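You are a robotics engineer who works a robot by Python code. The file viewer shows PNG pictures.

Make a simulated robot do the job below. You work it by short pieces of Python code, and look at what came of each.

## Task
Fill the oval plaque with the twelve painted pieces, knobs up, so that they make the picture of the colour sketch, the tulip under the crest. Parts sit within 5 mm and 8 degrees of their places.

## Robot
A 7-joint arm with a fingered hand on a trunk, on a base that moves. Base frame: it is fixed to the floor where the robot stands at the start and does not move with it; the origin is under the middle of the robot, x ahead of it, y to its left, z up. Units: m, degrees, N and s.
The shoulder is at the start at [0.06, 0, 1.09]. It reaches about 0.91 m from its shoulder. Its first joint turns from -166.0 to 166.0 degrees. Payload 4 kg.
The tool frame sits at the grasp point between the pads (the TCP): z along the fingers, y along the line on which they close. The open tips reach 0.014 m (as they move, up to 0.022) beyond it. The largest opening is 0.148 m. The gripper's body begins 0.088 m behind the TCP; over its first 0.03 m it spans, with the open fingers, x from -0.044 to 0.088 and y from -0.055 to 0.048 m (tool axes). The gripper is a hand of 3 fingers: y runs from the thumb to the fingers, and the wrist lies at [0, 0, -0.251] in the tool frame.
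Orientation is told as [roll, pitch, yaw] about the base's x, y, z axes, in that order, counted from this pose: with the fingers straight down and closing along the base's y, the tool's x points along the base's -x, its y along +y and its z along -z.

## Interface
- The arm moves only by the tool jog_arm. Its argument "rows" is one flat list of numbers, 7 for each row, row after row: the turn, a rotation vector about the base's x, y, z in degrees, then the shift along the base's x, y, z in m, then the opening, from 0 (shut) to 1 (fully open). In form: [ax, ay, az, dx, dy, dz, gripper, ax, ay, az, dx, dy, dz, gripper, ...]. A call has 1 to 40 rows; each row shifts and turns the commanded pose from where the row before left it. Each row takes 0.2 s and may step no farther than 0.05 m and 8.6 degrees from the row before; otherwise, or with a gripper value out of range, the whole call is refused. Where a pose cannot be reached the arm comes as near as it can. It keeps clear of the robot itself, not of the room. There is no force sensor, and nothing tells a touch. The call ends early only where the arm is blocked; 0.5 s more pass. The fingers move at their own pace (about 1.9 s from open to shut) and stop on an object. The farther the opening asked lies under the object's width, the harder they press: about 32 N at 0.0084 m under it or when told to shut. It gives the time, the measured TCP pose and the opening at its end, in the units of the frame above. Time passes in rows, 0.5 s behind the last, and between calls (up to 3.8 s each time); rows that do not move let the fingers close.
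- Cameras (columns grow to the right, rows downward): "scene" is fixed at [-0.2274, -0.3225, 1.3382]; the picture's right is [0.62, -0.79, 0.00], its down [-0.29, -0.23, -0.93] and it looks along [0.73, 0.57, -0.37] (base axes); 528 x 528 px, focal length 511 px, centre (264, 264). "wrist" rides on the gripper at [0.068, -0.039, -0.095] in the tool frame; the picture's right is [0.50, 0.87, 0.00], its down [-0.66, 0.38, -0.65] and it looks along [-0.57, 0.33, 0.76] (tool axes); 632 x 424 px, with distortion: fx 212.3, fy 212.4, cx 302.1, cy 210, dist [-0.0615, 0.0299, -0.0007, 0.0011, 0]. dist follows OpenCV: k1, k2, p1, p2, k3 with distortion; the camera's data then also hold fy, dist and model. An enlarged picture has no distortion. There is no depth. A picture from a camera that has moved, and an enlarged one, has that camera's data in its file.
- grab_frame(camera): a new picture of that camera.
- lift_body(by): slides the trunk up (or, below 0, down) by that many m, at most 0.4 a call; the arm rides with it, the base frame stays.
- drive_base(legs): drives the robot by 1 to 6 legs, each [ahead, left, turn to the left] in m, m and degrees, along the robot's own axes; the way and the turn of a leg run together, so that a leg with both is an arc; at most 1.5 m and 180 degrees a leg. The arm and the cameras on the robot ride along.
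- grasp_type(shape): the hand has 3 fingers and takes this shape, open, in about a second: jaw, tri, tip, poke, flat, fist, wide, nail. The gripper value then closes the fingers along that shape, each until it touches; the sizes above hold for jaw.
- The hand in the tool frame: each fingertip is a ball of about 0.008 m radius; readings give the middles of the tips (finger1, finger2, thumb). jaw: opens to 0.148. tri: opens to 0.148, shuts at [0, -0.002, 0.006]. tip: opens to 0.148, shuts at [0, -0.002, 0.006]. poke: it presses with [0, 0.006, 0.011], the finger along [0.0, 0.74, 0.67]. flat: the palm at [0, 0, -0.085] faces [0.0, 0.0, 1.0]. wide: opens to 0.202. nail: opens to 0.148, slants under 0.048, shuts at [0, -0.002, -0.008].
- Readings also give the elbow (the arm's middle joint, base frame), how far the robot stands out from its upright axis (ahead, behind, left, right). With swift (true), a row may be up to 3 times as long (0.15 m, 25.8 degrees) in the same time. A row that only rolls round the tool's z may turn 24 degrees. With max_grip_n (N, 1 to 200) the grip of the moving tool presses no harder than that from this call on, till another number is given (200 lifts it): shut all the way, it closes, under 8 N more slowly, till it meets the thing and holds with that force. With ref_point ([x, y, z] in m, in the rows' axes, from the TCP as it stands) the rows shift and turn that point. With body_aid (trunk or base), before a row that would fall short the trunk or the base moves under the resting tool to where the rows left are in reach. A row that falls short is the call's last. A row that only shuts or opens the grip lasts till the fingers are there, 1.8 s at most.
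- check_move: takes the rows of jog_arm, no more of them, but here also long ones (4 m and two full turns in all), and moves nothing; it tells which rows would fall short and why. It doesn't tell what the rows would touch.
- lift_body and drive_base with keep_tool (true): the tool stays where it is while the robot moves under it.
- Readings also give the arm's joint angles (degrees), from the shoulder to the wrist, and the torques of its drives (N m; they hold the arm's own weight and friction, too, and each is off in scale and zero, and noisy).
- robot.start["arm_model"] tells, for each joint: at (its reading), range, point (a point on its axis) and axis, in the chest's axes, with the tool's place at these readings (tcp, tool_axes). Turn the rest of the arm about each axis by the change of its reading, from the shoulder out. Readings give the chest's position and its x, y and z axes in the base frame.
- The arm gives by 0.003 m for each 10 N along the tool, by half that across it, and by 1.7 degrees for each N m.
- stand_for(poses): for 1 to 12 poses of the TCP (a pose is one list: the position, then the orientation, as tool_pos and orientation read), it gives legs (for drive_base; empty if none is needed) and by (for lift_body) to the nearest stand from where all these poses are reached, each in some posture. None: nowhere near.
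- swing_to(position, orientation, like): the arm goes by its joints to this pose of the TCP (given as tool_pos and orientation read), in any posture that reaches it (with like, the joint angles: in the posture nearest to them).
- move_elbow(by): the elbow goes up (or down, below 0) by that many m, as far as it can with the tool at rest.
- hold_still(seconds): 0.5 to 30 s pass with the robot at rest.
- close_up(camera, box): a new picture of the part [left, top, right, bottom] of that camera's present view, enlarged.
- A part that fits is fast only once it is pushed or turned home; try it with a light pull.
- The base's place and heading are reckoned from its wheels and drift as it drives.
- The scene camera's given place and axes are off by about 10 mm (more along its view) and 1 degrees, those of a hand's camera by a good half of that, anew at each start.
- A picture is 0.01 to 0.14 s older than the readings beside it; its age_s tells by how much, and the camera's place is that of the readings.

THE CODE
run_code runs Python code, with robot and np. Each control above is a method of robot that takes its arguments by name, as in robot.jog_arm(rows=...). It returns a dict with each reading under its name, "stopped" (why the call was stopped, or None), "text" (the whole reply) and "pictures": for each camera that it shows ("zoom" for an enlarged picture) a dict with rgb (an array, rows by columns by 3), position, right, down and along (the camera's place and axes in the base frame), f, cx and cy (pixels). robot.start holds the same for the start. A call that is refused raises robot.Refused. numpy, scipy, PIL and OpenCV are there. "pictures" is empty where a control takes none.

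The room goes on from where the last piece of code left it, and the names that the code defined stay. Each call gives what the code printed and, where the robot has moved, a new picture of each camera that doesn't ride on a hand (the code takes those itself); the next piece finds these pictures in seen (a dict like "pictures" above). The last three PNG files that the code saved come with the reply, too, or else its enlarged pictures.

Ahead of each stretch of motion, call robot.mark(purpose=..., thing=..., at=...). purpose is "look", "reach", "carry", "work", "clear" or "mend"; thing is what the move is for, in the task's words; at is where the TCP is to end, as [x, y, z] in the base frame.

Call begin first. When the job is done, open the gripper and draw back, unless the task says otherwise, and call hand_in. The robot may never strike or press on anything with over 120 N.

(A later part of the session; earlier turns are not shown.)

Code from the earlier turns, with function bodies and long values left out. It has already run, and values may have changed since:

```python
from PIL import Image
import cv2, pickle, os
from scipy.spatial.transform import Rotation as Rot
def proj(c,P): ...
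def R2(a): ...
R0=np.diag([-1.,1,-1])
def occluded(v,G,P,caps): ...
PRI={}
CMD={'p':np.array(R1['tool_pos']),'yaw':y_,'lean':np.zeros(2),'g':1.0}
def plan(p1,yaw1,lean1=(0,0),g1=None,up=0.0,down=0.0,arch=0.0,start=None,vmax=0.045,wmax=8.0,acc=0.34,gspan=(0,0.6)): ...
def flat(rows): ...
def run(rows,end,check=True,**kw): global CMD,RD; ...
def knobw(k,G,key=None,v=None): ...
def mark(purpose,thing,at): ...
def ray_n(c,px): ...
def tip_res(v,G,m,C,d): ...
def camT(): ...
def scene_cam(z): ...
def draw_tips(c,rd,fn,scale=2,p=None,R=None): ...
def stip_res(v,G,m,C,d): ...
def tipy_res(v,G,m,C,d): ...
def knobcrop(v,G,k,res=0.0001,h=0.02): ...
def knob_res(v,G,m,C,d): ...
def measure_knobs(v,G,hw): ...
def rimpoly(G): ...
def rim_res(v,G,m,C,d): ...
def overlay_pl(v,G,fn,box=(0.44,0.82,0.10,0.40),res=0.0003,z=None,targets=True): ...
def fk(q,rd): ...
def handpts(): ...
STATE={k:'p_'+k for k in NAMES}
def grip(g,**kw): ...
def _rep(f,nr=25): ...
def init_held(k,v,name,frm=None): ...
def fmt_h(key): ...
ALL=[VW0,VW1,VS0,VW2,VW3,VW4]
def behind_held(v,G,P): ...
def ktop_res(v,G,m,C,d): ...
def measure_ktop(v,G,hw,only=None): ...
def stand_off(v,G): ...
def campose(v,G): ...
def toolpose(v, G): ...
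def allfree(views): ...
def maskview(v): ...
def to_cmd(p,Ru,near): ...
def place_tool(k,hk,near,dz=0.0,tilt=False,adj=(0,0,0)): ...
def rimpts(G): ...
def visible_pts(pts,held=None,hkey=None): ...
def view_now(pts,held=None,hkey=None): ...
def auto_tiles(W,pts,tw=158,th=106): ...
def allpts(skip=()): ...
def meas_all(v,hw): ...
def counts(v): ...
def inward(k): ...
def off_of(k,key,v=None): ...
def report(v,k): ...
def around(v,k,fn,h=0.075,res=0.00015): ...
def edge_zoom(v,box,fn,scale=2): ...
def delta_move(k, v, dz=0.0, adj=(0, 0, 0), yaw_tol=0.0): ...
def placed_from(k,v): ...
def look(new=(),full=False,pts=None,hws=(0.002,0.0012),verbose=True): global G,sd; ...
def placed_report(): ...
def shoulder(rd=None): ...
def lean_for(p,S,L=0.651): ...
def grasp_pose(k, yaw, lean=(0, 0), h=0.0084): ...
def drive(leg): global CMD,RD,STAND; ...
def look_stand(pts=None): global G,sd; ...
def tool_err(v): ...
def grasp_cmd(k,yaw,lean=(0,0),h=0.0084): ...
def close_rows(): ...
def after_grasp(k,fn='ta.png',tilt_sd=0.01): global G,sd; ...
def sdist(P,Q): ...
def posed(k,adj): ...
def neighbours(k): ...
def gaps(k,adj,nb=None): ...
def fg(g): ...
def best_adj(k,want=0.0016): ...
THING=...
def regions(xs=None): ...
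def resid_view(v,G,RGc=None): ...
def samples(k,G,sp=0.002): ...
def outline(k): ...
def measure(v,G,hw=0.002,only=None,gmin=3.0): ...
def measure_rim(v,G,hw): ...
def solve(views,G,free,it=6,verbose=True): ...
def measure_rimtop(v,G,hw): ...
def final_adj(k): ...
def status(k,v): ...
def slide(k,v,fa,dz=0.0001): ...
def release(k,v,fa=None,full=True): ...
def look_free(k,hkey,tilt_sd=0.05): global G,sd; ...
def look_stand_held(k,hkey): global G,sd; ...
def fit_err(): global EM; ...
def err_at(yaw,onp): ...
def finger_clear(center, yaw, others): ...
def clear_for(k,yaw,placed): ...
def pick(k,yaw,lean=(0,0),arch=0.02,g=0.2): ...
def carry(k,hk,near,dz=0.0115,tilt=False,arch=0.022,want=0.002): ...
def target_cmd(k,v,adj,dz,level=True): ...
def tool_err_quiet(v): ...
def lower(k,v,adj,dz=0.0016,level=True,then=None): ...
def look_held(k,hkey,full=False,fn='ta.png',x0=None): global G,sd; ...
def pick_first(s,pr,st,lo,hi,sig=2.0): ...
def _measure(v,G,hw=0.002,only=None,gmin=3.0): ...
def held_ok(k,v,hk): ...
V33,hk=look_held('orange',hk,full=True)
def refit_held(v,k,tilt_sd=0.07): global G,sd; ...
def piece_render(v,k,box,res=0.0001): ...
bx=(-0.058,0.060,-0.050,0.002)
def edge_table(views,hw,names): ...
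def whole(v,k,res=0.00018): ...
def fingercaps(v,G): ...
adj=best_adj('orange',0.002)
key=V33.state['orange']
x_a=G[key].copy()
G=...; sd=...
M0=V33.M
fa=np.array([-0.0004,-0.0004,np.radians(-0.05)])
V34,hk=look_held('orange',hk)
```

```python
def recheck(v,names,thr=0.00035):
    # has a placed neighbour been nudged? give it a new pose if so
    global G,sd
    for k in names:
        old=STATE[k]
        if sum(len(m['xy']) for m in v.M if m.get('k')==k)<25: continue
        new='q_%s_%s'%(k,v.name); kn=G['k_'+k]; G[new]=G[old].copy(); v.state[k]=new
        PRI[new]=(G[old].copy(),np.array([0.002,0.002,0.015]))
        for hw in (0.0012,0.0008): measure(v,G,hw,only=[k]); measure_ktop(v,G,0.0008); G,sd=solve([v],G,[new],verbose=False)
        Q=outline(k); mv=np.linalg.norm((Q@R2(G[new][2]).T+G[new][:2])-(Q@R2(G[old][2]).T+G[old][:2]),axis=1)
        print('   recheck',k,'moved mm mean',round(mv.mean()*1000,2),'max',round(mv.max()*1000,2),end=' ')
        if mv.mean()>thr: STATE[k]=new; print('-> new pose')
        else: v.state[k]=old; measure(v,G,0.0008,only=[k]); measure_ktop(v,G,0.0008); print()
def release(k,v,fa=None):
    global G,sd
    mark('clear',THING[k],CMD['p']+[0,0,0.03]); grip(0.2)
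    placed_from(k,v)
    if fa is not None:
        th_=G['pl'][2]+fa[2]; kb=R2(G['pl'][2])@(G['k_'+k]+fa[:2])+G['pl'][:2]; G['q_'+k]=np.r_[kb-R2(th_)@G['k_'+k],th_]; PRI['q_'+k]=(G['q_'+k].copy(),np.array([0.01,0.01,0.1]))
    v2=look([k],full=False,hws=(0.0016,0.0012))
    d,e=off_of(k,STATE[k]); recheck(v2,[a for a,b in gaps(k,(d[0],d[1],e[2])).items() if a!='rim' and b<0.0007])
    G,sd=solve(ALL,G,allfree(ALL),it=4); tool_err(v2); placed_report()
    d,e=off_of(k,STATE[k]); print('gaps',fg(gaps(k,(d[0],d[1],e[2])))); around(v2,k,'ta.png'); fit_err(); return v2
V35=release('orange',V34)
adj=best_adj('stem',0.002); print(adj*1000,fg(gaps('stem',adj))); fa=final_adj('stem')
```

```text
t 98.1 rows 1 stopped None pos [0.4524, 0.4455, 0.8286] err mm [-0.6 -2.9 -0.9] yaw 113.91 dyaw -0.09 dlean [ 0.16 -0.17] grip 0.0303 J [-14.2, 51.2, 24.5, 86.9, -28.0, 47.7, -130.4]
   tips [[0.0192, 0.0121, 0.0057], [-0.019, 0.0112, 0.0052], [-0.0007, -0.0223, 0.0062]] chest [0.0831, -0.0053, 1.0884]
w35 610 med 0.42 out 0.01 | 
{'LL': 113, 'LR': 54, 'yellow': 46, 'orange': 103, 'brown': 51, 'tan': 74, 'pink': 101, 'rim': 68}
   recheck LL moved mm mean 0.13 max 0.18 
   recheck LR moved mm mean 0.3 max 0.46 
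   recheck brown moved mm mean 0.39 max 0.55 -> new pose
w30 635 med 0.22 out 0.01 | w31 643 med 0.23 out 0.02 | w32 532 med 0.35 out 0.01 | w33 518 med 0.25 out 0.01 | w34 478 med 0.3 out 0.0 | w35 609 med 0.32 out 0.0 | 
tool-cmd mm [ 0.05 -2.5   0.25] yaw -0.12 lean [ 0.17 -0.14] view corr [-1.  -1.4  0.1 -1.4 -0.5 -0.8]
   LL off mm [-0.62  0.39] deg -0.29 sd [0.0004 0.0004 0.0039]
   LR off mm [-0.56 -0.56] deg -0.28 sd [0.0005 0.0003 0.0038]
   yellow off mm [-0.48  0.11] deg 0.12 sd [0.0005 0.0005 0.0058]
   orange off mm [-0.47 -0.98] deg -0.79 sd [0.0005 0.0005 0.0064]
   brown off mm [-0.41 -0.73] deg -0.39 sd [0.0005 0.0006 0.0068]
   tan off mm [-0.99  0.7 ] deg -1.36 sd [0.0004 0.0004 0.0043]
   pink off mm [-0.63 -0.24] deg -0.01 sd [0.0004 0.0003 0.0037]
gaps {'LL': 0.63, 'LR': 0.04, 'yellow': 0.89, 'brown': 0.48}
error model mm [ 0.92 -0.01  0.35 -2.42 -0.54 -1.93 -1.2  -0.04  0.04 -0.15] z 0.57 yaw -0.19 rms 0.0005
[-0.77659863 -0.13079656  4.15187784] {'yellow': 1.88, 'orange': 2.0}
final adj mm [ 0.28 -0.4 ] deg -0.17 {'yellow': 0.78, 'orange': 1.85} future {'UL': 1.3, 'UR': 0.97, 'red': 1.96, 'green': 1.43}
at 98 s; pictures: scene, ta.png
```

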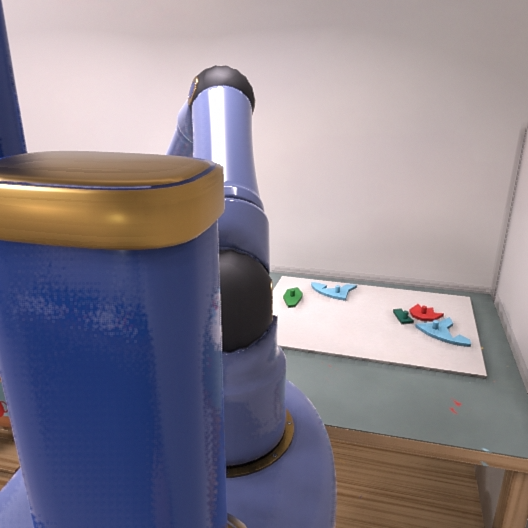

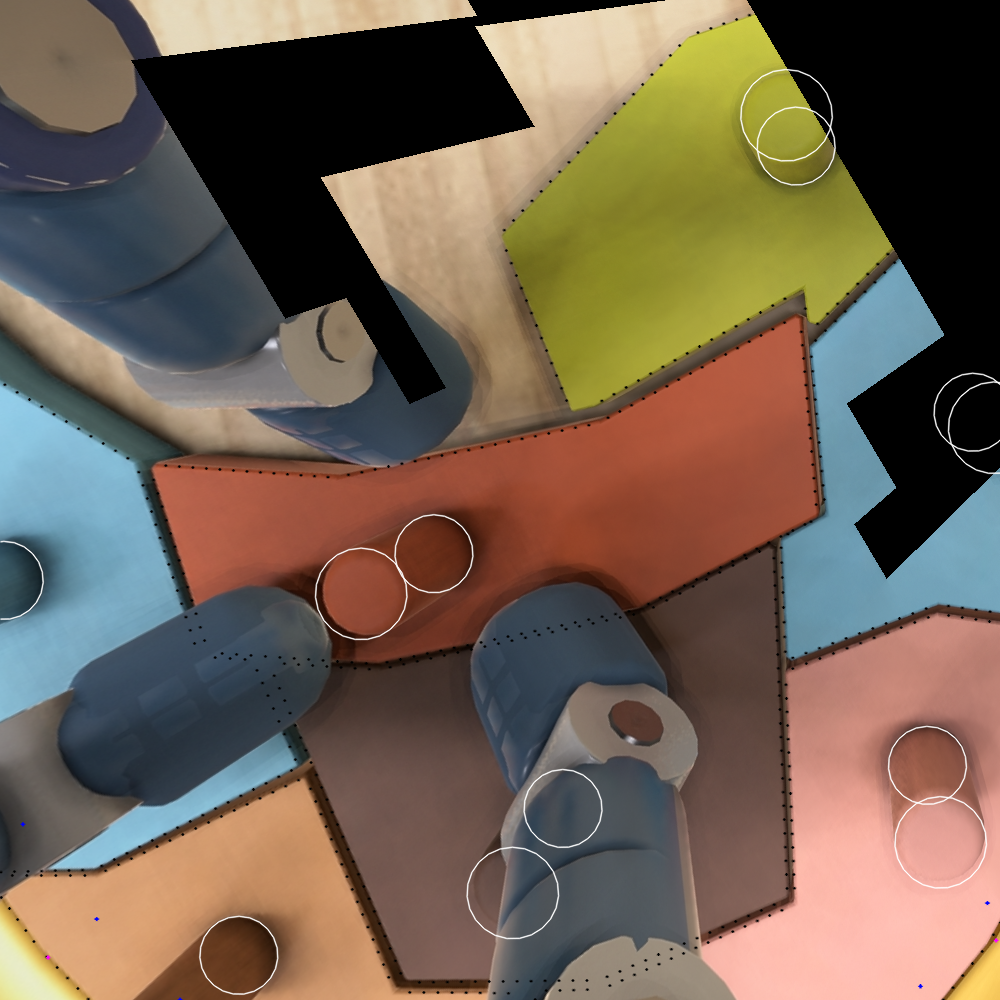

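```python
def vis_quality(k,yaw_place):
    v=V33; Rt,pt=toolpose(v,G); Ru=Rt@R0; C,Rc=campose(v,G)
    a_=G['pl'][2]-np.radians(yaw_place); R=Ru@Rot.from_euler('z',a_).as_matrix(); kb=pt+Ru@[0.0015,0.0005,-0.0146]
    S=samples(k,G); q=np.c_[S[:,:2]-G['k_'+k],np.zeros(len(S))]; P=q@R.T+kb; Nn=np.c_[S[:,2:4],np.zeros(len(S))]@R.T
    uv=proj(dict(v.W,position=C,right=Rc[0],down=Rc[1],along=Rc[2]),P)
    ok=~occluded(v,G,P,fingercaps(v,G)+[(kb+[0,0,0.002],kb+[0,0,0.014],0.0085)])&(uv[:,1]>4)&(uv[:,0]>4)&(uv[:,0]<628)
    def jac(P,Nn):
        D=P-C; m=Nn-np.outer(np.sum(D*Nn,1)/D[:,2],[0,0,1]); return np.c_[m,np.cross(P-kb,m)]
    J=jac(P[ok],Nn[ok])/0.0006; Jk=jac(np.array([kb+[0,0,0.015]]*2),np.eye(3)[:2])/0.0003
    H=J.T@J+Jk.T@Jk+np.diag(1/np.array([0.002,0.002,0.0006,0.05,0.05,0.1])**2); Cv=np.linalg.inv(H)
    Jo=np.c_[Nn,np.cross(P-kb,Nn)]; Jz=np.c_[np.tile([0,0,1.],(len(P),1)),np.cross(P-kb,[0,0,1.])]
    return round(100*ok.mean()),round(1000*np.sqrt(np.sum(Jo@Cv*Jo,1).max()),2),round(1000*np.sqrt(np.sum(Jz@Cv*Jz,1).max()),1)
done=['pink','tan','yellow','LR','LL','brown','orange']
for k in ['UR','UL','green','red','stem']:
    print(k)
    for y in range(-150,76,15):
        a_,b_,yp=clear_for(k,y,done)
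        if yp>125: yp-=360
        if -190<yp<125: print('   pick',y,'place',yp,'clear',float(a_),float(b_),'vis',*vis_quality(k,yp))
    done=done+[k]
```

```text
UR
   pick -150 place 26 clear 25.3 11.7 vis 67 0.24 0.4
   pick -135 place 41 clear 21.9 3.6 vis 57 0.24 0.5
   pick -120 place 56 clear 15.9 -1.7 vis 40 0.31 0.6
   pick -105 place 71 clear 14.8 -1.4 vis 53 0.3 0.5
   pick -90 place 86 clear 19.0 4.5 vis 58 0.32 0.5
   pick -75 place 101 clear 14.4 12.7 vis 57 0.27 0.5
   pick -60 place 116 clear 13.1 20.6 vis 48 0.31 0.8
   pick 0 place -184 clear 15.9 -1.7 vis 67 0.22 0.5
   pick 15 place -169 clear 14.8 -1.4 vis 65 0.31 0.5
   pick 30 place -154 clear 19.0 4.5 vis 57 0.25 0.6
   pick 45 place -139 clear 14.4 12.7 vis 63 0.17 0.6
   pick 60 place -124 clear 13.1 20.6 vis 71 0.18 0.6
   pick 75 place -109 clear 17.4 19.7 vis 71 0.19 0.6
UL
   pick -90 place -186 clear 68.2 40.9 vis 65 0.2 0.5
   pick -75 place -171 clear 77.7 43.4 vis 67 0.23 0.5
   pick -60 place -156 clear 72.4 49.7 vis 67 0.28 0.4
   pick -45 place -141 clear 63.7 57.4 vis 52 0.36 0.5
   pick -30 place -126 clear 57.3 62.2 vis 49 0.29 0.7
   pick -15 place -111 clear 54.4 56.9 vis 48 0.34 0.6
   pick 0 place -96 clear 55.5 48.5 vis 55 0.34 0.5
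   pick 15 place -81 clear 60.4 42.7 vis 56 0.34 0.5
   pick 30 place -66 clear 68.2 40.9 vis 50 0.33 0.6
   pick 45 place -51 clear 77.7 43.4 vis 42 0.33 0.5
   pick 60 place -36 clear 72.4 49.7 vis 57 0.27 0.5
   pick 75 place -21 clear 63.7 57.4 vis 65 0.25 0.5
green
   pick -60 place -183 clear 218.4 3.3 vis 50 0.44 0.6
   pick -45 place -168 clear 224.1 11.0 vis 54 0.35 0.6
   pick -30 place -153 clear 215.5 16.0 vis 54 0.29 0.6
   pick -15 place -138 clear 208.8 7.7 vis 57 0.24 0.7
   pick 0 place -123 clear 204.7 1.3 vis 58 0.26 0.7
   pick 15 place -108 clear 203.7 -0.1 vis 58 0.25 0.6
   pick 30 place -93 clear 205.9 1.4 vis 55 0.27 0.6
   pick 45 place -78 clear 210.9 -0.6 vis 52 0.45 0.6
   pick 60 place -63 clear 218.4 3.3 vis 50 0.4 0.6
   pick 75 place -48 clear 224.1 11.0 vis 51 0.52 0.9
red
   pick -150 place -107 clear 14.4 7.5 vis 54 0.45 0.7
   pick -135 place -92 clear 6.4 3.8 vis 52 0.45 0.7
   pick -120 place -77 clear 1.6 6.1 vis 56 0.31 0.6
   pick -105 place -62 clear 2.6 13.2 vis 53 0.33 0.6
   pick -90 place -47 clear 8.9 8.2 vis 48 0.49 0.6
   pick -75 place -32 clear 17.4 4.3 vis 44 0.41 0.6
   pick -60 place -17 clear 25.5 6.5 vis 46 0.38 0.6
   pick -45 place -2 clear 22.9 13.5 vis 50 0.33 0.6
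   pick -30 place 13 clear 14.4 7.5 vis 50 0.31 0.6
   pick -15 place 28 clear 6.4 3.8 vis 45 0.37 0.6
   pick 0 place 43 clear 1.6 6.1 vis 42 0.42 0.6
   pick 15 place 58 clear 2.6 13.2 vis 45 0.58 0.6
   pick 30 place 73 clear 8.9 8.2 vis 54 0.32 0.6
   pick 45 place 88 clear 17.4 4.3 vis 55 0.32 0.6
   pick 60 place 103 clear 25.5 6.5 vis 52 0.53 0.7
   pick 75 place 118 clear 22.9 13.5 vis 52 0.46 0.7
stem
   pick -150 place -164 clear 99.0 -4.3 vis 51 0.45 1.0
   pick -135 place -149 clear 99.0 2.2 vis 50 0.49 1.4
   pick -120 place -134 clear 99.0 7.2 vis 49 0.52 1.2
   pick -105 place -119 clear 99.0 4.8 vis 43 0.56 0.9
   pick -90 place -104 clear 99.0 -1.0 vis 41 0.55 1.0
   pick -75 place -89 clear 99.0 -8.0 vis 21 0.57 0.8
   pick -60 place -74 clear 99.0 -11.5 vis 12 2.15 2.0
   pick -45 place -59 clear 99.0 -11.5 vis 29 0.49 0.8
   pick -30 place -44 clear 99.0 -4.3 vis 33 0.45 0.7
   pick -15 place -29 clear 99.0 2.2 vis 33 0.42 0.7
   pick 0 place -14 clear 99.0 7.2 vis 32 0.44 0.7
   pick 15 place 1 clear 99.0 4.8 vis 18 0.69 1.9
   pick 30 place 16 clear 99.0 -1.0 vis 33 0.46 0.7
   pick 45 place 31 clear 99.0 -8.0 vis 33 0.44 0.7
   pick 60 place 46 clear 99.0 -11.5 vis 32 0.41 0.7
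   pick 75 place 61 clear 99.0 -11.5 vis 32 0.45 0.7
at 98 s; pictures: none, as the robot has not moved
```

```python
def carry(k,hk,near,dz=0.012,tilt=False,arch=0.022,want=0.002,up=0.028,down=0.018):
    adj=best_adj(k,want); print('adj mm',(adj[:2]*1000).round(2),'deg',np.degrees(adj[2]).round(2),'gaps',fg(gaps(k,adj)),'nominal',fg(gaps(k,(0,0,0))))
    p,y,l=place_tool(k,hk,near,dz=dz,tilt=tilt,adj=adj); p=p-err_at(y,1); print('target',p.round(4),round(y,2),l.round(2))
    mark('carry',THING[k],p-[0,0,dz])
    rows,end=plan(p,y-EM[2],l,up=up,down=down,arch=arch); run(rows,end); return adj
V36,hk=pick('UR',55)
assert held_ok('UR',V36,hk)
adj=carry('UR',hk,-130,dz=0.014,up=0.033,down=0.021,want=0.002)
V37,hk=look_held('UR',hk,full=True); placed_report()
adj=best_adj('UR',0.002); print(adj*1000,fg(gaps('UR',adj))); fa=final_adj('UR')
Image.fromarray(whole(V37,'UR',0.00017)).save('tb.png')
```

```text
t 103.5 rows 20 stopped None pos [0.7239, -0.0327, 0.8313] err mm [-1.1 -2.2  0.4] yaw 55.0 dyaw 0.01 dlean [-0.48 -0.16] grip 0.009 J [35.0, 58.0, 11.7, 67.9, -12.6, 55.1, -142.6]
   tips [[0.0098, 0.0067, 0.0056], [-0.0118, 0.0053, 0.0055], [-0.0002, -0.0099, 0.0048]] chest [0.0832, -0.0054, 1.0888]
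w36 438 med 0.25 out 0.0 | 
before closing h_UR_tmp knob xyz mm [  0.86   0.03 -14.69] yaw 74.70 tilt [-0.07 -0.46]
{'UL': 32, 'UR': 168, 'red': 35, 'stem': 43, 'green': 117, 'tan': 16, 'pink': 27}
h_UR_w36 knob xyz mm [  2.42   2.   -14.32] yaw 75.00 tilt [ 0.01 -0.45] sd [0.0001 0.0001 0.0021 0.0002 0.0055 0.0051]
tool-cmd mm [-1.17 -2.65  0.56] yaw -0.15 lean [-0.4  -0.23] view corr [-0.4  1.   0.8 -0.9 -0.3 -0.4]
adj mm [-2.76  0.5 ] deg 1.11 gaps {'rim': 1.65, 'yellow': 1.63} nominal {'rim': 0.84, 'yellow': 0.92}
target [0.5679 0.4517 0.8425] -128.72 [0. 0.]
t 109.9 rows 30 stopped None pos [0.5671, 0.449, 0.8429] err mm [-0.8 -2.7  0.4] yaw -128.4 dyaw 0.13 dlean [0.05 0.22] grip 0.0088 J [-33.2, 62.9, -25.6, 59.7, 25.9, 62.6, 70.5]
   tips [[0.0085, 0.0047, 0.0053], [-0.0118, 0.0053, 0.0055], [0.0002, -0.0082, 0.0048]] chest [0.0817, -0.0058, 1.0902]
tries [(137, (-0.2, -1.1)), (137, (-0.2, -1.1)), (137, (-0.2, -1.1)), (137, (-0.2, -1.1)), (137, (-0.2, -1.1))]
score 136.9 161 h_UR_w37 knob xyz mm [  2.7    2.28 -13.98] yaw 74.73 tilt [-0.24 -1.08] sd [0.0001 0.0001 0.0022 0.0002 0.0069 0.0062]
tool-cmd mm [ 0.59 -0.82  0.09] yaw 0.09 lean [0.04 0.27] view corr [-0.8 -1.7 -2.1 -0.3 -0.5  0.8]
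piece off its place (puzzle axes) mm [-2.41  0.71 13.86] deg [-0.44 -0.89  1.14]
w32 532 med 0.36 out 0.01 | w33 518 med 0.24 out 0.01 | w34 478 med 0.29 out 0.0 | w35 609 med 0.31 out 0.0 | w36 438 med 0.21 out 0.0 | w37 753 med 0.26 out 0.01 | 
h_UR_w37 knob xyz mm [  2.7    2.14 -14.05] yaw 74.74 tilt [-0.28 -1.02]
tool-cmd mm [ 0.64 -0.89  0.11] yaw 0.1 lean [0.04 0.28] view corr [-0.7 -1.7 -2.  -0.3 -0.5  0.9]
piece off its place (puzzle axes) mm [-2.37  0.8  13.83] deg [-0.48 -0.83  1.17]
{'UL': 133, 'UR': 161, 'LL': 101, 'LR': 31, 'yellow': 22, 'orange': 90, 'brown': 56, 'tan': 103, 'pink': 35, 'rim': 21}
gaps now {'rim': 1.35, 'yellow': 1.56} torques [0.16, -22.4, -2.14, -5.76, 0.09, -0.13, -0.01]
   LL off mm [-0.58  0.39] deg -0.28 sd [0.0004 0.0004 0.0038]
   LR off mm [-0.55 -0.54] deg -0.27 sd [0.0004 0.0003 0.0037]
   yellow off mm [-0.48  0.12] deg 0.13 sd [0.0005 0.0004 0.0058]
   orange off mm [-0.42 -0.95] deg -0.78 sd [0.0005 0.0005 0.0062]
   brown off mm [-0.34 -0.72] deg -0.34 sd [0.0005 0.0005 0.0063]
   tan off mm [-0.97  0.7 ] deg -1.35 sd [0.0004 0.0004 0.0043]
   pink off mm [-0.63 -0.22] deg -0.01 sd [0.0004 0.0003 0.0036]
[-2.84672892  0.52962832 20.04115686] {'rim': 1.66, 'yellow': 1.63}
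final adj mm [0.29 0.06] deg 0.07 {'rim': 0.53, 'yellow': 0.73} future {'rim': 0.53, 'UL': 1.53, 'red': 1.3, 'stem': 1.57}
at 110 s; pictures: scene, ta.png, tb.png
```

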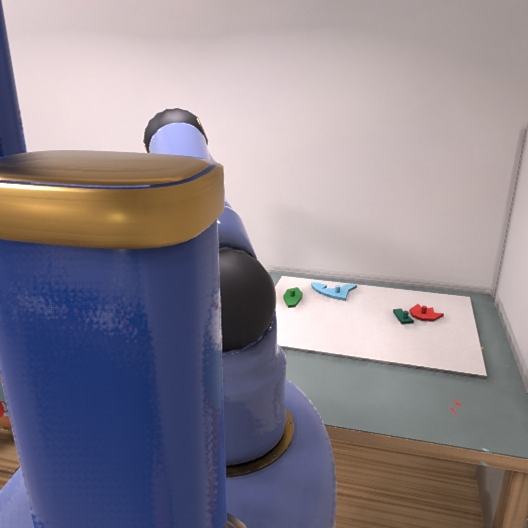

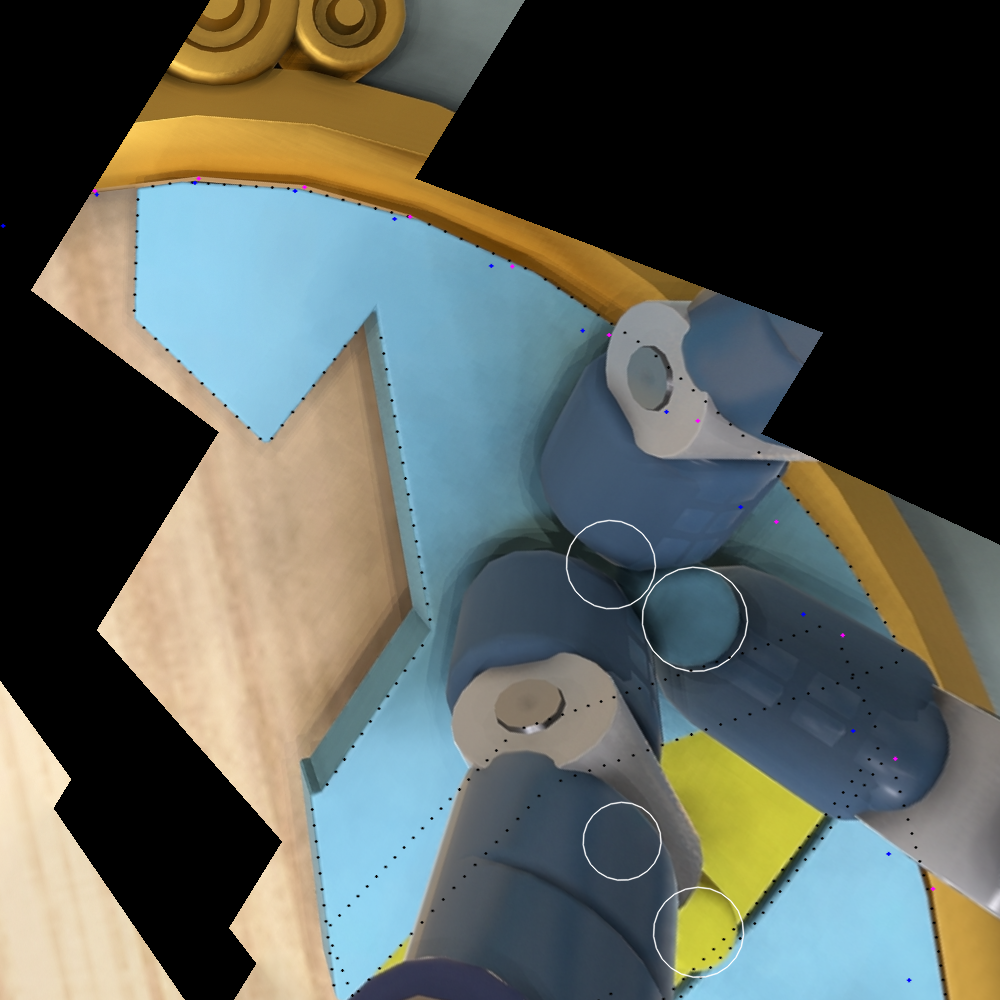

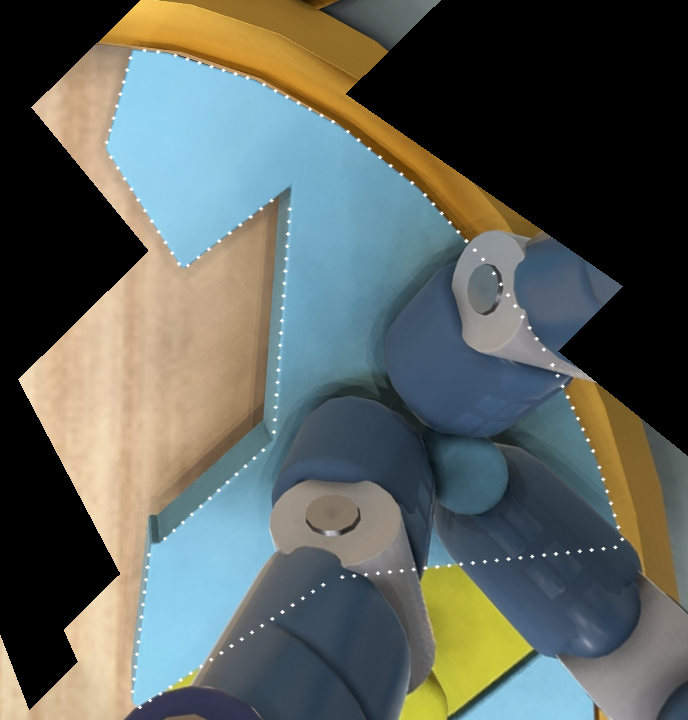

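```python
fa=np.array([0.0004,0.0002,0.0])
lower('UR',V37,adj,dz=0.0016,then=fa)
V38,hk=look_held('UR',hk)
```

```text
delta mm [ -0.47  -0.   -12.17] deg -0.01 lean [0.95 0.1 ]
t 112.4 rows 10 stopped None pos [0.5682, 0.446, 0.8312] err mm [-0.9 -2.8  0.9] yaw -129.7 dyaw -0.0 dlean [0.08 0.23] grip 0.0089 J [-32.7, 63.1, -25.0, 61.4, 27.0, 60.2, 70.3]
   tips [[0.0085, 0.0047, 0.0053], [-0.0118, 0.0053, 0.0055], [0.0002, -0.0082, 0.0048]] chest [0.0816, -0.0058, 1.0902]
tries [(153, (-0.4, -1.2)), (153, (-0.4, -1.2)), (153, (-0.4, -1.2)), (152, (-0.4, -1.1)), (152, (-0.4, -1.1))]
score 152.8 165 h_UR_w38 knob xyz mm [  2.72   2.14 -14.02] yaw 74.71 tilt [-0.41 -1.15] sd [0.0001 0.0001 0.0022 0.0002 0.0066 0.0061]
tool-cmd mm [-0.05 -0.64  0.84] yaw -0.01 lean [0.18 0.38] view corr [ 0.  -0.4 -0.5 -0.1 -0.8 -0.5]
piece off its place (puzzle axes) mm [-0.24 -0.26  2.35] deg [-0.13  0.05 -0.14]
{'UL': 140, 'UR': 165, 'LL': 86, 'LR': 41, 'green': 13, 'yellow': 28, 'orange': 89, 'brown': 57, 'tan': 88, 'pink': 30, 'rim': 17}
gaps now {'rim': 1.05, 'yellow': 0.78} torques [0.23, -21.31, -2.21, -6.15, 0.12, -0.04, 0.03]
at 112 s; pictures: scene, ta.png
```

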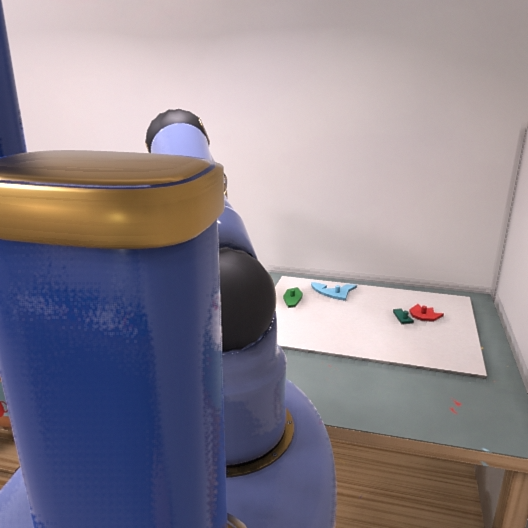

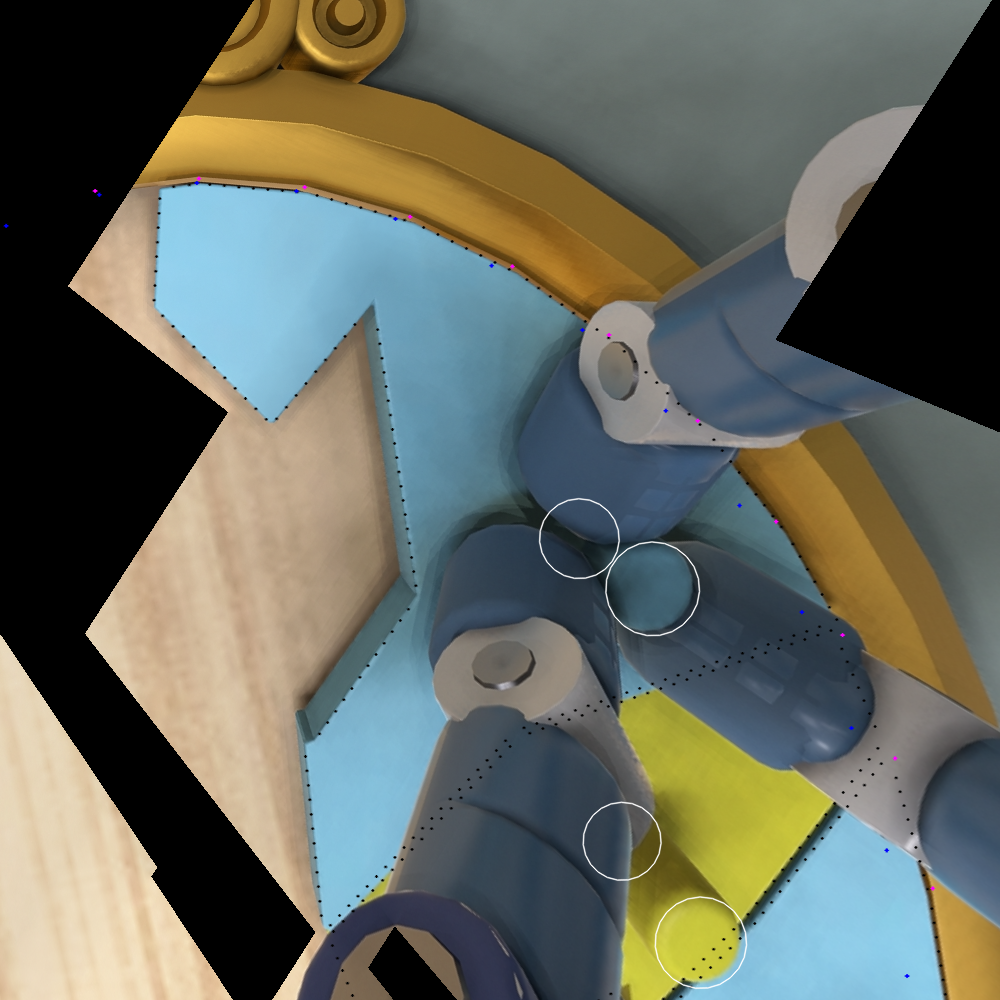

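```python
def slide(k,v,fa,dz=0.0008):
    p,y=delta_move(k,v,dz=dz,adj=fa); p[2]=min(max(p[2],CMD['p'][2]-0.002),CMD['p'][2]); print('delta mm',((p-CMD['p'])*1000).round(2),'deg',round(y-CMD['yaw'],2))
    rows,end=plan(p,y,CMD['lean'],vmax=0.004); run(rows,end)
fa=np.array([0.0006,0.0002,np.radians(-0.1)]); slide('UR',V38,fa)
V39=release('UR',V38,np.array([0.0003,0.0,np.radians(-0.1)]))
adj=best_adj('UL',0.002); print(adj*1000,fg(gaps('UL',adj))); fa=final_adj('UL')
S_=shoulder(); print(np.linalg.norm((knobw('UL',G)-S_)[:2]),np.linalg.norm(R2(G['pl'][2])@G['k_UL']+G['pl'][:2]-S_[:2]))
```

```text
delta mm [ 0.86 -0.43 -1.55] deg 0.04
t 113.3 rows 3 stopped None pos [0.5689, 0.4461, 0.8299] err mm [-1.1 -2.3  1.1] yaw -129.7 dyaw -0.04 dlean [0.08 0.23] grip 0.0089 J [-32.5, 63.3, -24.9, 61.4, 27.0, 60.1, 70.2]
   tips [[0.0089, 0.0064, 0.0055], [-0.0118, 0.0053, 0.0055], [0.0004, -0.0098, 0.0056]] chest [0.0816, -0.0058, 1.0902]
t 114.7 rows 1 stopped None pos [0.5689, 0.446, 0.8303] err mm [-1.1 -2.4  1.5] yaw -129.7 dyaw -0.04 dlean [0.08 0.23] grip 0.0296 J [-32.5, 63.3, -24.9, 61.3, 27.0, 60.1, 70.2]
   tips [[0.0187, 0.0109, 0.0058], [-0.0197, 0.0108, 0.0057], [0.0006, -0.0219, 0.0059]] chest [0.0815, -0.0059, 1.0902]
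w39 691 med 0.3 out 0.0 | 
{'UL': 90, 'UR': 131, 'LL': 81, 'LR': 67, 'green': 19, 'yellow': 46, 'orange': 75, 'brown': 39, 'tan': 92, 'pink': 32, 'rim': 19}
   recheck yellow moved mm mean 0.15 max 0.24 
w34 478 med 0.28 out 0.0 | w35 609 med 0.31 out 0.0 | w36 438 med 0.2 out 0.0 | w37 753 med 0.22 out 0.01 | w38 754 med 0.22 out 0.0 | w39 691 med 0.24 out 0.0 | 
tool-cmd mm [ 0.04 -1.37  1.05] yaw -0.03 lean [0.14 0.39] view corr [ 0.1  0.3 -0.5  0.8  0.2  0.1]
   UR off mm [0.96 0.05] deg -0.2 sd [0.0004 0.0004 0.0039]
   LL off mm [-0.53  0.38] deg -0.26 sd [0.0004 0.0004 0.0037]
   LR off mm [-0.54 -0.53] deg -0.26 sd [0.0004 0.0003 0.0037]
   yellow off mm [-0.47  0.12] deg 0.15 sd [0.0005 0.0004 0.0057]
   orange off mm [-0.33 -0.94] deg -0.77 sd [0.0005 0.0005 0.006 ]
   brown off mm [-0.29 -0.7 ] deg -0.31 sd [0.0005 0.0005 0.006 ]
   tan off mm [-0.93  0.7 ] deg -1.34 sd [0.0004 0.0004 0.0042]
   pink off mm [-0.62 -0.2 ] deg -0.0 sd [0.0004 0.0003 0.0036]
gaps {'rim': -0.05, 'yellow': 0.47}
error model mm [ 0.91 -0.02  0.33 -2.44 -0.62 -1.88 -1.16 -0.02  0.16 -0.25] z 0.6 yaw -0.16 rms 0.00047
[ 0.42650389 -1.21035297  4.40064568] {'rim': 1.79, 'UR': 1.89}
final adj mm [-0.34 -0.02] deg -0.14 {'rim': 0.52, 'UR': 2.48} future {'rim': 0.52, 'red': 1.33, 'stem': 1.13, 'green': 1.11}
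0.6518143559024193 0.6457948035935753
at 115 s; pictures: scene, ta.png
```

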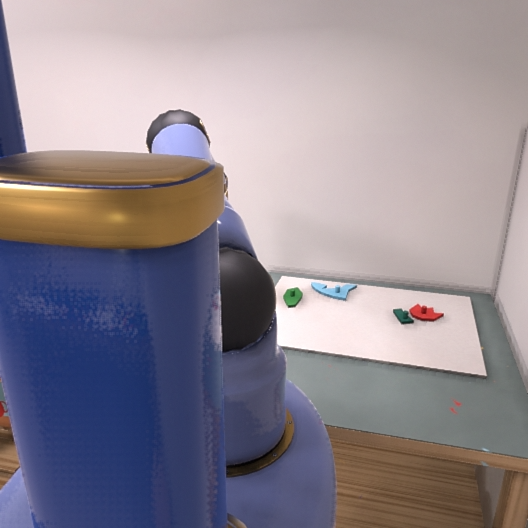

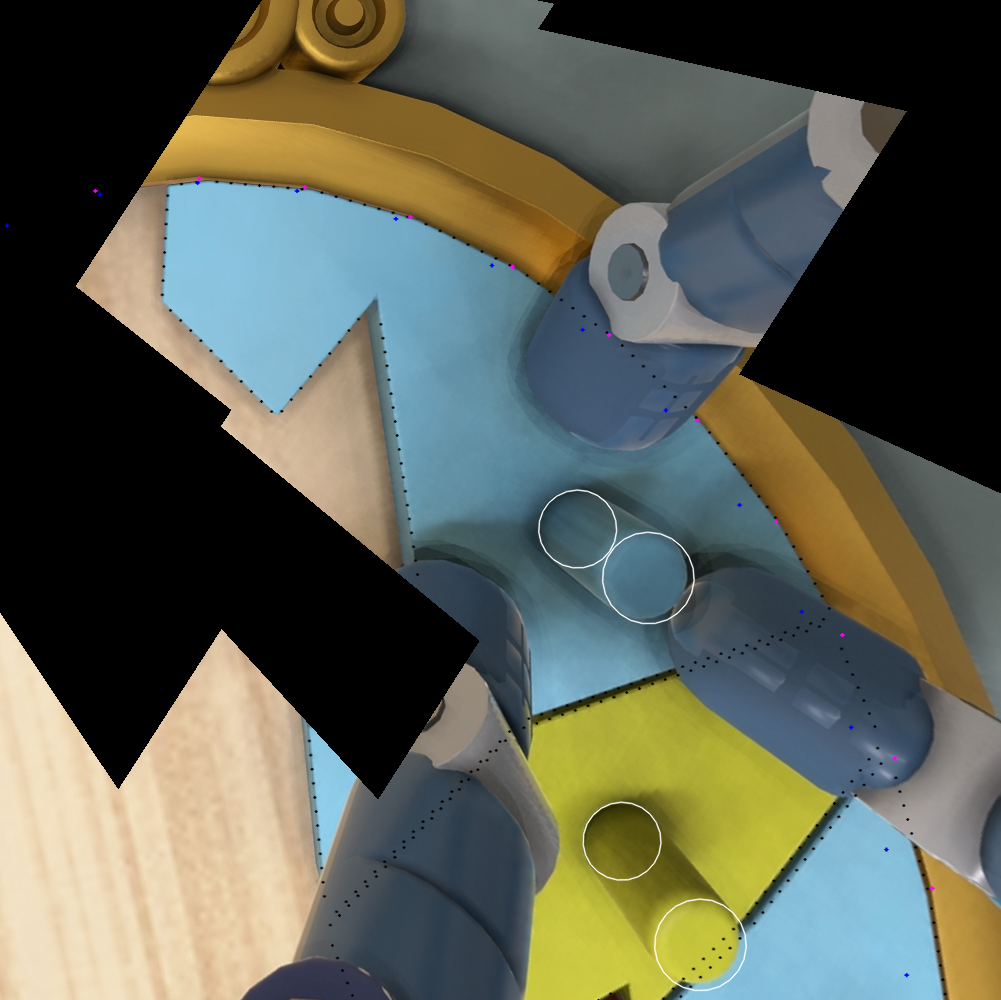

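```python
V40,hk=pick('UL',-80)
assert held_ok('UL',V40,hk)
adj=carry('UL',hk,-176,dz=0.014,up=0.031,down=0.021,want=0.002,arch=0.018)
V41,hk=look_held('UL',hk,full=True); placed_report()
adj=best_adj('UL',0.002); print(adj*1000,fg(gaps('UL',adj))); fa=final_adj('UL')
Image.fromarray(whole(V41,'UL',0.00017)).save('tb.png')
```

```text
t 119.1 rows 14 stopped None pos [0.7559, 0.2142, 0.8323] err mm [-1.2 -3.2  1.4] yaw -80.1 dyaw -0.1 dlean [-0.1   0.59] grip 0.0092 J [1.5, 74.2, -16.6, 34.8, 16.8, 72.9, 2.6]
   tips [[0.0101, 0.0062, 0.0051], [-0.0075, 0.0049, 0.0055], [-0.0006, -0.0121, 0.0052]] chest [0.0814, -0.005, 1.0876]
w40 200 med 0.25 out 0.0 | 
before closing h_UL_tmp knob xyz mm [  0.61  -0.32 -14.5 ] yaw 120.90 tilt [-0.24 -0.49]
{'UL': 134, 'red': 66}
h_UL_w40 knob xyz mm [  0.11  -0.6  -14.52] yaw 120.78 tilt [-0.28 -0.04] sd [0.0001 0.0001 0.0025 0.0002 0.004  0.005 ]
tool-cmd mm [-0.4  -0.92  0.4 ] yaw -0.14 lean [-0.14  0.53] view corr [ 1.   0.9 -0.  -0.4  0.4 -0.4]
adj mm [ 0.43 -1.21] deg 0.25 gaps {'rim': 1.79, 'UR': 1.89} nominal {'rim': 0.83, 'UR': 2.32}
target [0.5111 0.5424 0.8427] -175.41 [0. 0.]
t 123.2 rows 18 stopped None pos [0.5079, 0.5378, 0.8437] err mm [-3.2 -4.6  1. ] yaw -175.1 dyaw 0.14 dlean [0.19 0.12] grip 0.0092 J [-41.7, 71.1, -32.2, 44.0, 32.5, 71.2, 127.5]
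   tips [[0.0101, 0.0062, 0.0051], [-0.0088, 0.0048, 0.0044], [-0.0006, -0.0121, 0.0052]] chest [0.0815, -0.0051, 1.0895]
tries [(119, (-0.7, 0.3)), (119, (-0.7, 0.3)), (119, (-0.7, 0.3)), (119, (-0.7, 0.3)), (119, (-0.7, 0.3))]
score 119.1 135 h_UL_w41 knob xyz mm [  0.02  -0.57 -14.3 ] yaw 120.90 tilt [-0.69  0.33] sd [0.0001 0.0001 0.0026 0.0002 0.0043 0.0057]
tool-cmd mm [ 0.04 -3.16  0.99] yaw 0.14 lean [0.17 0.27] view corr [ 0.3  0.6 -0.4  0.   0.3  0.8]
piece off its place (puzzle axes) mm [ 1.13 -2.37 14.61] deg [-0.81  0.63  0.66]
w36 438 med 0.21 out 0.0 | w37 753 med 0.21 out 0.01 | w38 754 med 0.23 out 0.0 | w39 691 med 0.26 out 0.0 | w40 200 med 0.2 out 0.0 | w41 767 med 0.25 out 0.0 | 
h_UL_w41 knob xyz mm [  0.1   -0.52 -14.37] yaw 120.93 tilt [-0.69  0.2 ]
tool-cmd mm [ 0.09 -3.07  0.97] yaw 0.14 lean [0.16 0.26] view corr [ 0.3  0.3 -0.5 -0.   0.2  0.8]
piece off its place (puzzle axes) mm [ 1.16 -2.45 14.53] deg [-0.81  0.48  0.68]
{'UL': 135, 'UR': 124, 'LL': 71, 'LR': 22, 'yellow': 49, 'orange': 84, 'brown': 88, 'tan': 57, 'pink': 57, 'rim': 80}
gaps now {'rim': 2.55, 'UR': 1.56} torques [0.26, -22.46, -2.35, -5.93, 0.02, 0.0, 0.06]
   UR off mm [ 1.   -0.15] deg -0.22 sd [0.0004 0.0004 0.0036]
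   LL off mm [-0.47  0.37] deg -0.27 sd [0.0004 0.0004 0.0037]
   LR off mm [-0.56 -0.59] deg -0.27 sd [0.0004 0.0003 0.0037]
   yellow off mm [-0.46  0.04] deg 0.12 sd [0.0005 0.0004 0.0057]
   orange off mm [-0.3  -0.97] deg -0.77 sd [0.0005 0.0005 0.006 ]
   brown off mm [-0.23 -0.73] deg -0.31 sd [0.0005 0.0005 0.0059]
   tan off mm [-0.92  0.7 ] deg -1.34 sd [0.0004 0.0004 0.0042]
   pink off mm [-0.63 -0.23] deg -0.02 sd [0.0004 0.0003 0.0036]
[ 0.51047789 -1.09912815  2.34680372] {'rim': 1.81, 'UR': 1.89}
final adj mm [-0.34  0.01] deg -0.15 {'rim': 0.53, 'UR': 2.66} future {'rim': 0.53, 'red': 1.33, 'stem': 1.16, 'green': 1.13}
at 123 s; pictures: scene, ta.png, tb.png
```

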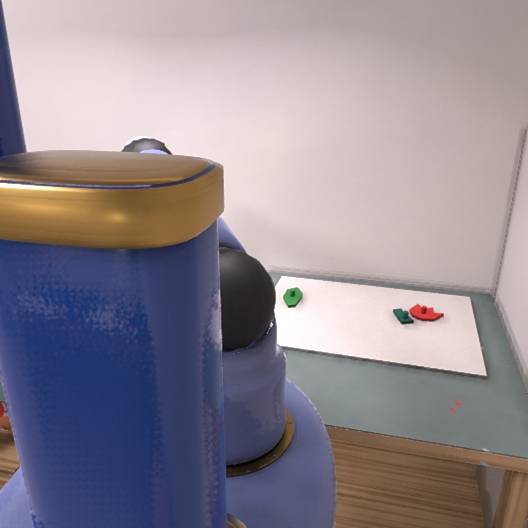

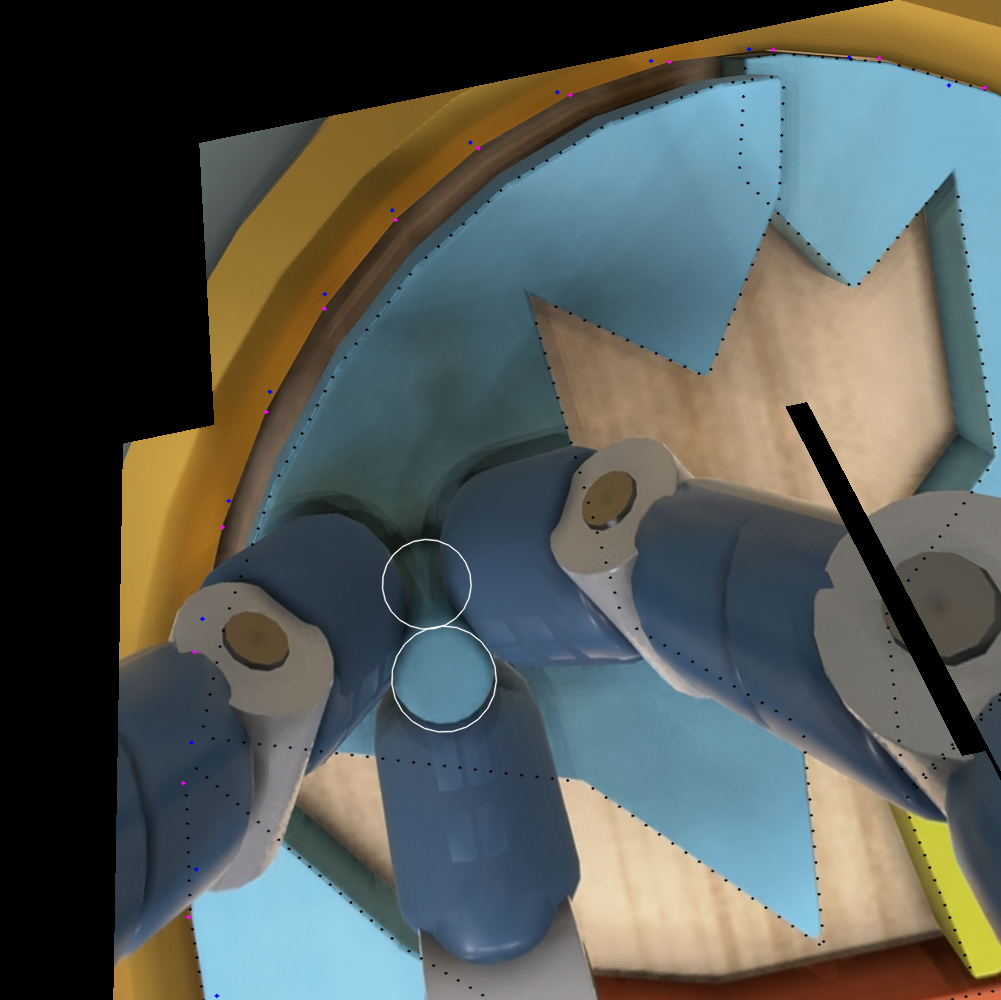

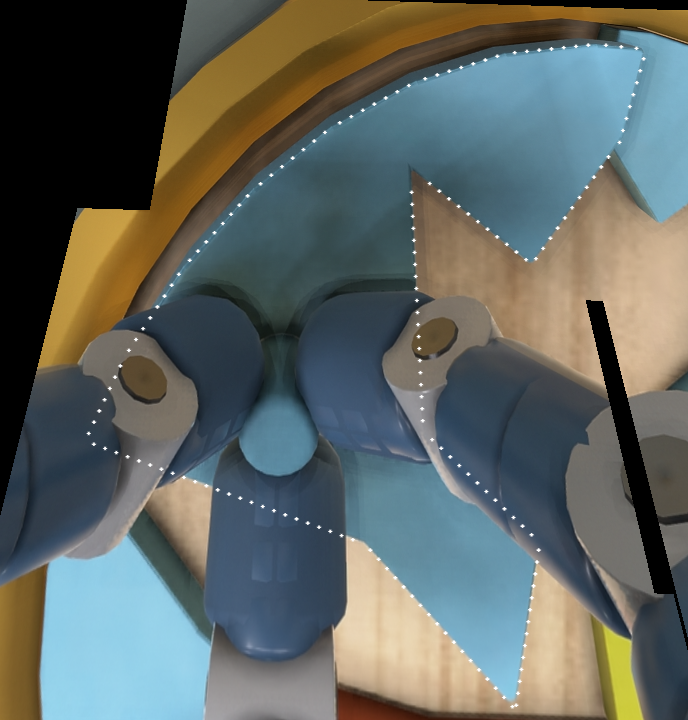

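```python
fa=np.array([-0.0005,0.0002,np.radians(-0.1)])
lower('UL',V41,adj,dz=0.0016,then=fa)
V42,hk=look_held('UL',hk)
```

```text
delta mm [  0.49   1.29 -12.93] deg -0.55 lean [ 0.08 -0.94]
t 125.2 rows 9 stopped None pos [0.5099, 0.5422, 0.8308] err mm [-2.2 -3.1  1. ] yaw -176.1 dyaw -0.07 dlean [0.28 0.06] grip 0.0094 J [-42.2, 72.3, -32.4, 44.0, 32.5, 69.2, 128.9]
   tips [[0.0101, 0.0062, 0.0051], [-0.0088, 0.0048, 0.0044], [-0.0006, -0.0121, 0.0052]] chest [0.0815, -0.0052, 1.0895]
tries [(93, (-1.2, -0.3)), (92, (-1.2, -0.3)), (91, (-1.2, -0.3)), (90, (-1.2, -0.3)), (89, (-1.2, -0.3))]
score 92.5 122 h_UL_w42 knob xyz mm [  0.2   -0.19 -14.44] yaw 121.16 tilt [-1.2  -0.26] sd [0.0001 0.0001 0.0027 0.0002 0.0044 0.0059]
tool-cmd mm [ 0.03 -2.35  1.48] yaw -0.05 lean [0.26 0.07] view corr [ 0.6 -2.  -0.3  1.4 -0.1 -0.2]
piece off its place (puzzle axes) mm [-0.89  0.37  2.04] deg [-0.3  -0.48 -0.07]
{'UL': 122, 'UR': 131, 'LL': 88, 'LR': 23, 'yellow': 31, 'orange': 89, 'brown': 78, 'tan': 51, 'pink': 46, 'rim': 16}
gaps now {'rim': -0.12, 'UR': 3.39} torques [-0.08, -23.23, -2.27, -6.2, 0.29, -0.36, 0.04]
at 125 s; pictures: scene, ta.png
```

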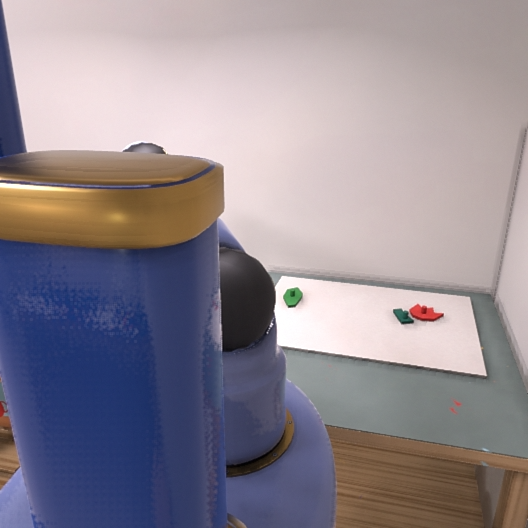

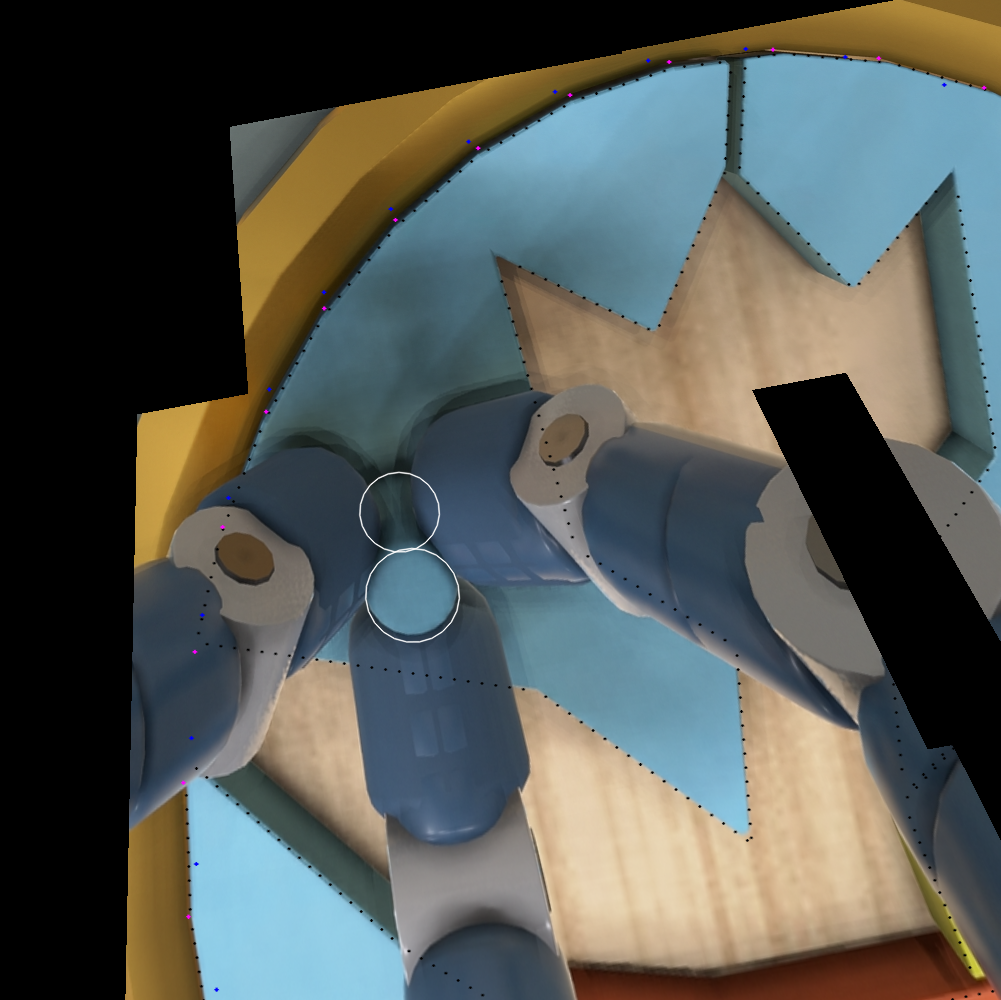

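```python
V43=release('UL',V42)
placed_report()
```

```text
t 126.6 rows 1 stopped None pos [0.5099, 0.5425, 0.8309] err mm [-2.2 -2.8  1.1] yaw -176.0 dyaw 0.03 dlean [ 0.39 -0.03] grip 0.0302 J [-42.2, 72.3, -32.4, 44.0, 32.5, 69.2, 128.9]
   tips [[0.0189, 0.0111, 0.0056], [-0.0194, 0.0111, 0.0056], [-0.0004, -0.0226, 0.0053]] chest [0.0815, -0.0051, 1.0895]
w43 785 med 0.37 out 0.0 | 
{'UL': 149, 'UR': 134, 'LL': 95, 'LR': 10, 'yellow': 47, 'orange': 96, 'brown': 94, 'tan': 51, 'pink': 57, 'rim': 52}
w38 754 med 0.25 out 0.0 | w39 691 med 0.25 out 0.0 | w40 200 med 0.2 out 0.0 | w41 767 med 0.19 out 0.0 | w42 675 med 0.25 out 0.0 | w43 785 med 0.31 out 0.0 | 
tool-cmd mm [-0.16 -1.88  1.55] yaw -0.05 lean [0.34 0.04] view corr [ 0.  -1.7  0.1  1.2  0.1 -0.1]
   UL off mm [-0.92  0.14] deg 0.02 sd [0.0004 0.0004 0.0042]
   UR off mm [ 1.06 -0.21] deg -0.21 sd [0.0004 0.0004 0.0033]
   LL off mm [-0.44  0.35] deg -0.27 sd [0.0004 0.0004 0.0035]
   LR off mm [-0.56 -0.62] deg -0.26 sd [0.0004 0.0003 0.0037]
   yellow off mm [-0.45  0.01] deg 0.11 sd [0.0005 0.0004 0.0057]
   orange off mm [-0.27 -0.98] deg -0.76 sd [0.0005 0.0005 0.006 ]
   brown off mm [-0.17 -0.75] deg -0.32 sd [0.0005 0.0005 0.0058]
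   tan off mm [-0.91  0.7 ] deg -1.33 sd [0.0004 0.0004 0.0042]
   pink off mm [-0.63 -0.24] deg -0.03 sd [0.0004 0.0003 0.0036]
gaps {'rim': -0.04, 'UR': 3.56}
error model mm [ 0.89  0.    0.27 -2.43 -0.64 -1.86 -1.11 -0.01 -0.04 -0.18] z 0.67 yaw -0.14 rms 0.00049
   UL off mm [-0.92  0.14] deg 0.02 sd [0.0004 0.0004 0.0042]
   UR off mm [ 1.06 -0.21] deg -0.21 sd [0.0004 0.0004 0.0033]
   LL off mm [-0.44  0.35] deg -0.27 sd [0.0004 0.0004 0.0035]
   LR off mm [-0.56 -0.62] deg -0.26 sd [0.0004 0.0003 0.0037]
   yellow off mm [-0.45  0.01] deg 0.11 sd [0.0005 0.0004 0.0057]
   orange off mm [-0.27 -0.98] deg -0.76 sd [0.0005 0.0005 0.006 ]
   brown off mm [-0.17 -0.75] deg -0.32 sd [0.0005 0.0005 0.0058]
   tan off mm [-0.91  0.7 ] deg -1.33 sd [0.0004 0.0004 0.0042]
   pink off mm [-0.63 -0.24] deg -0.03 sd [0.0004 0.0003 0.0036]
at 127 s; pictures: scene, ta.png
```

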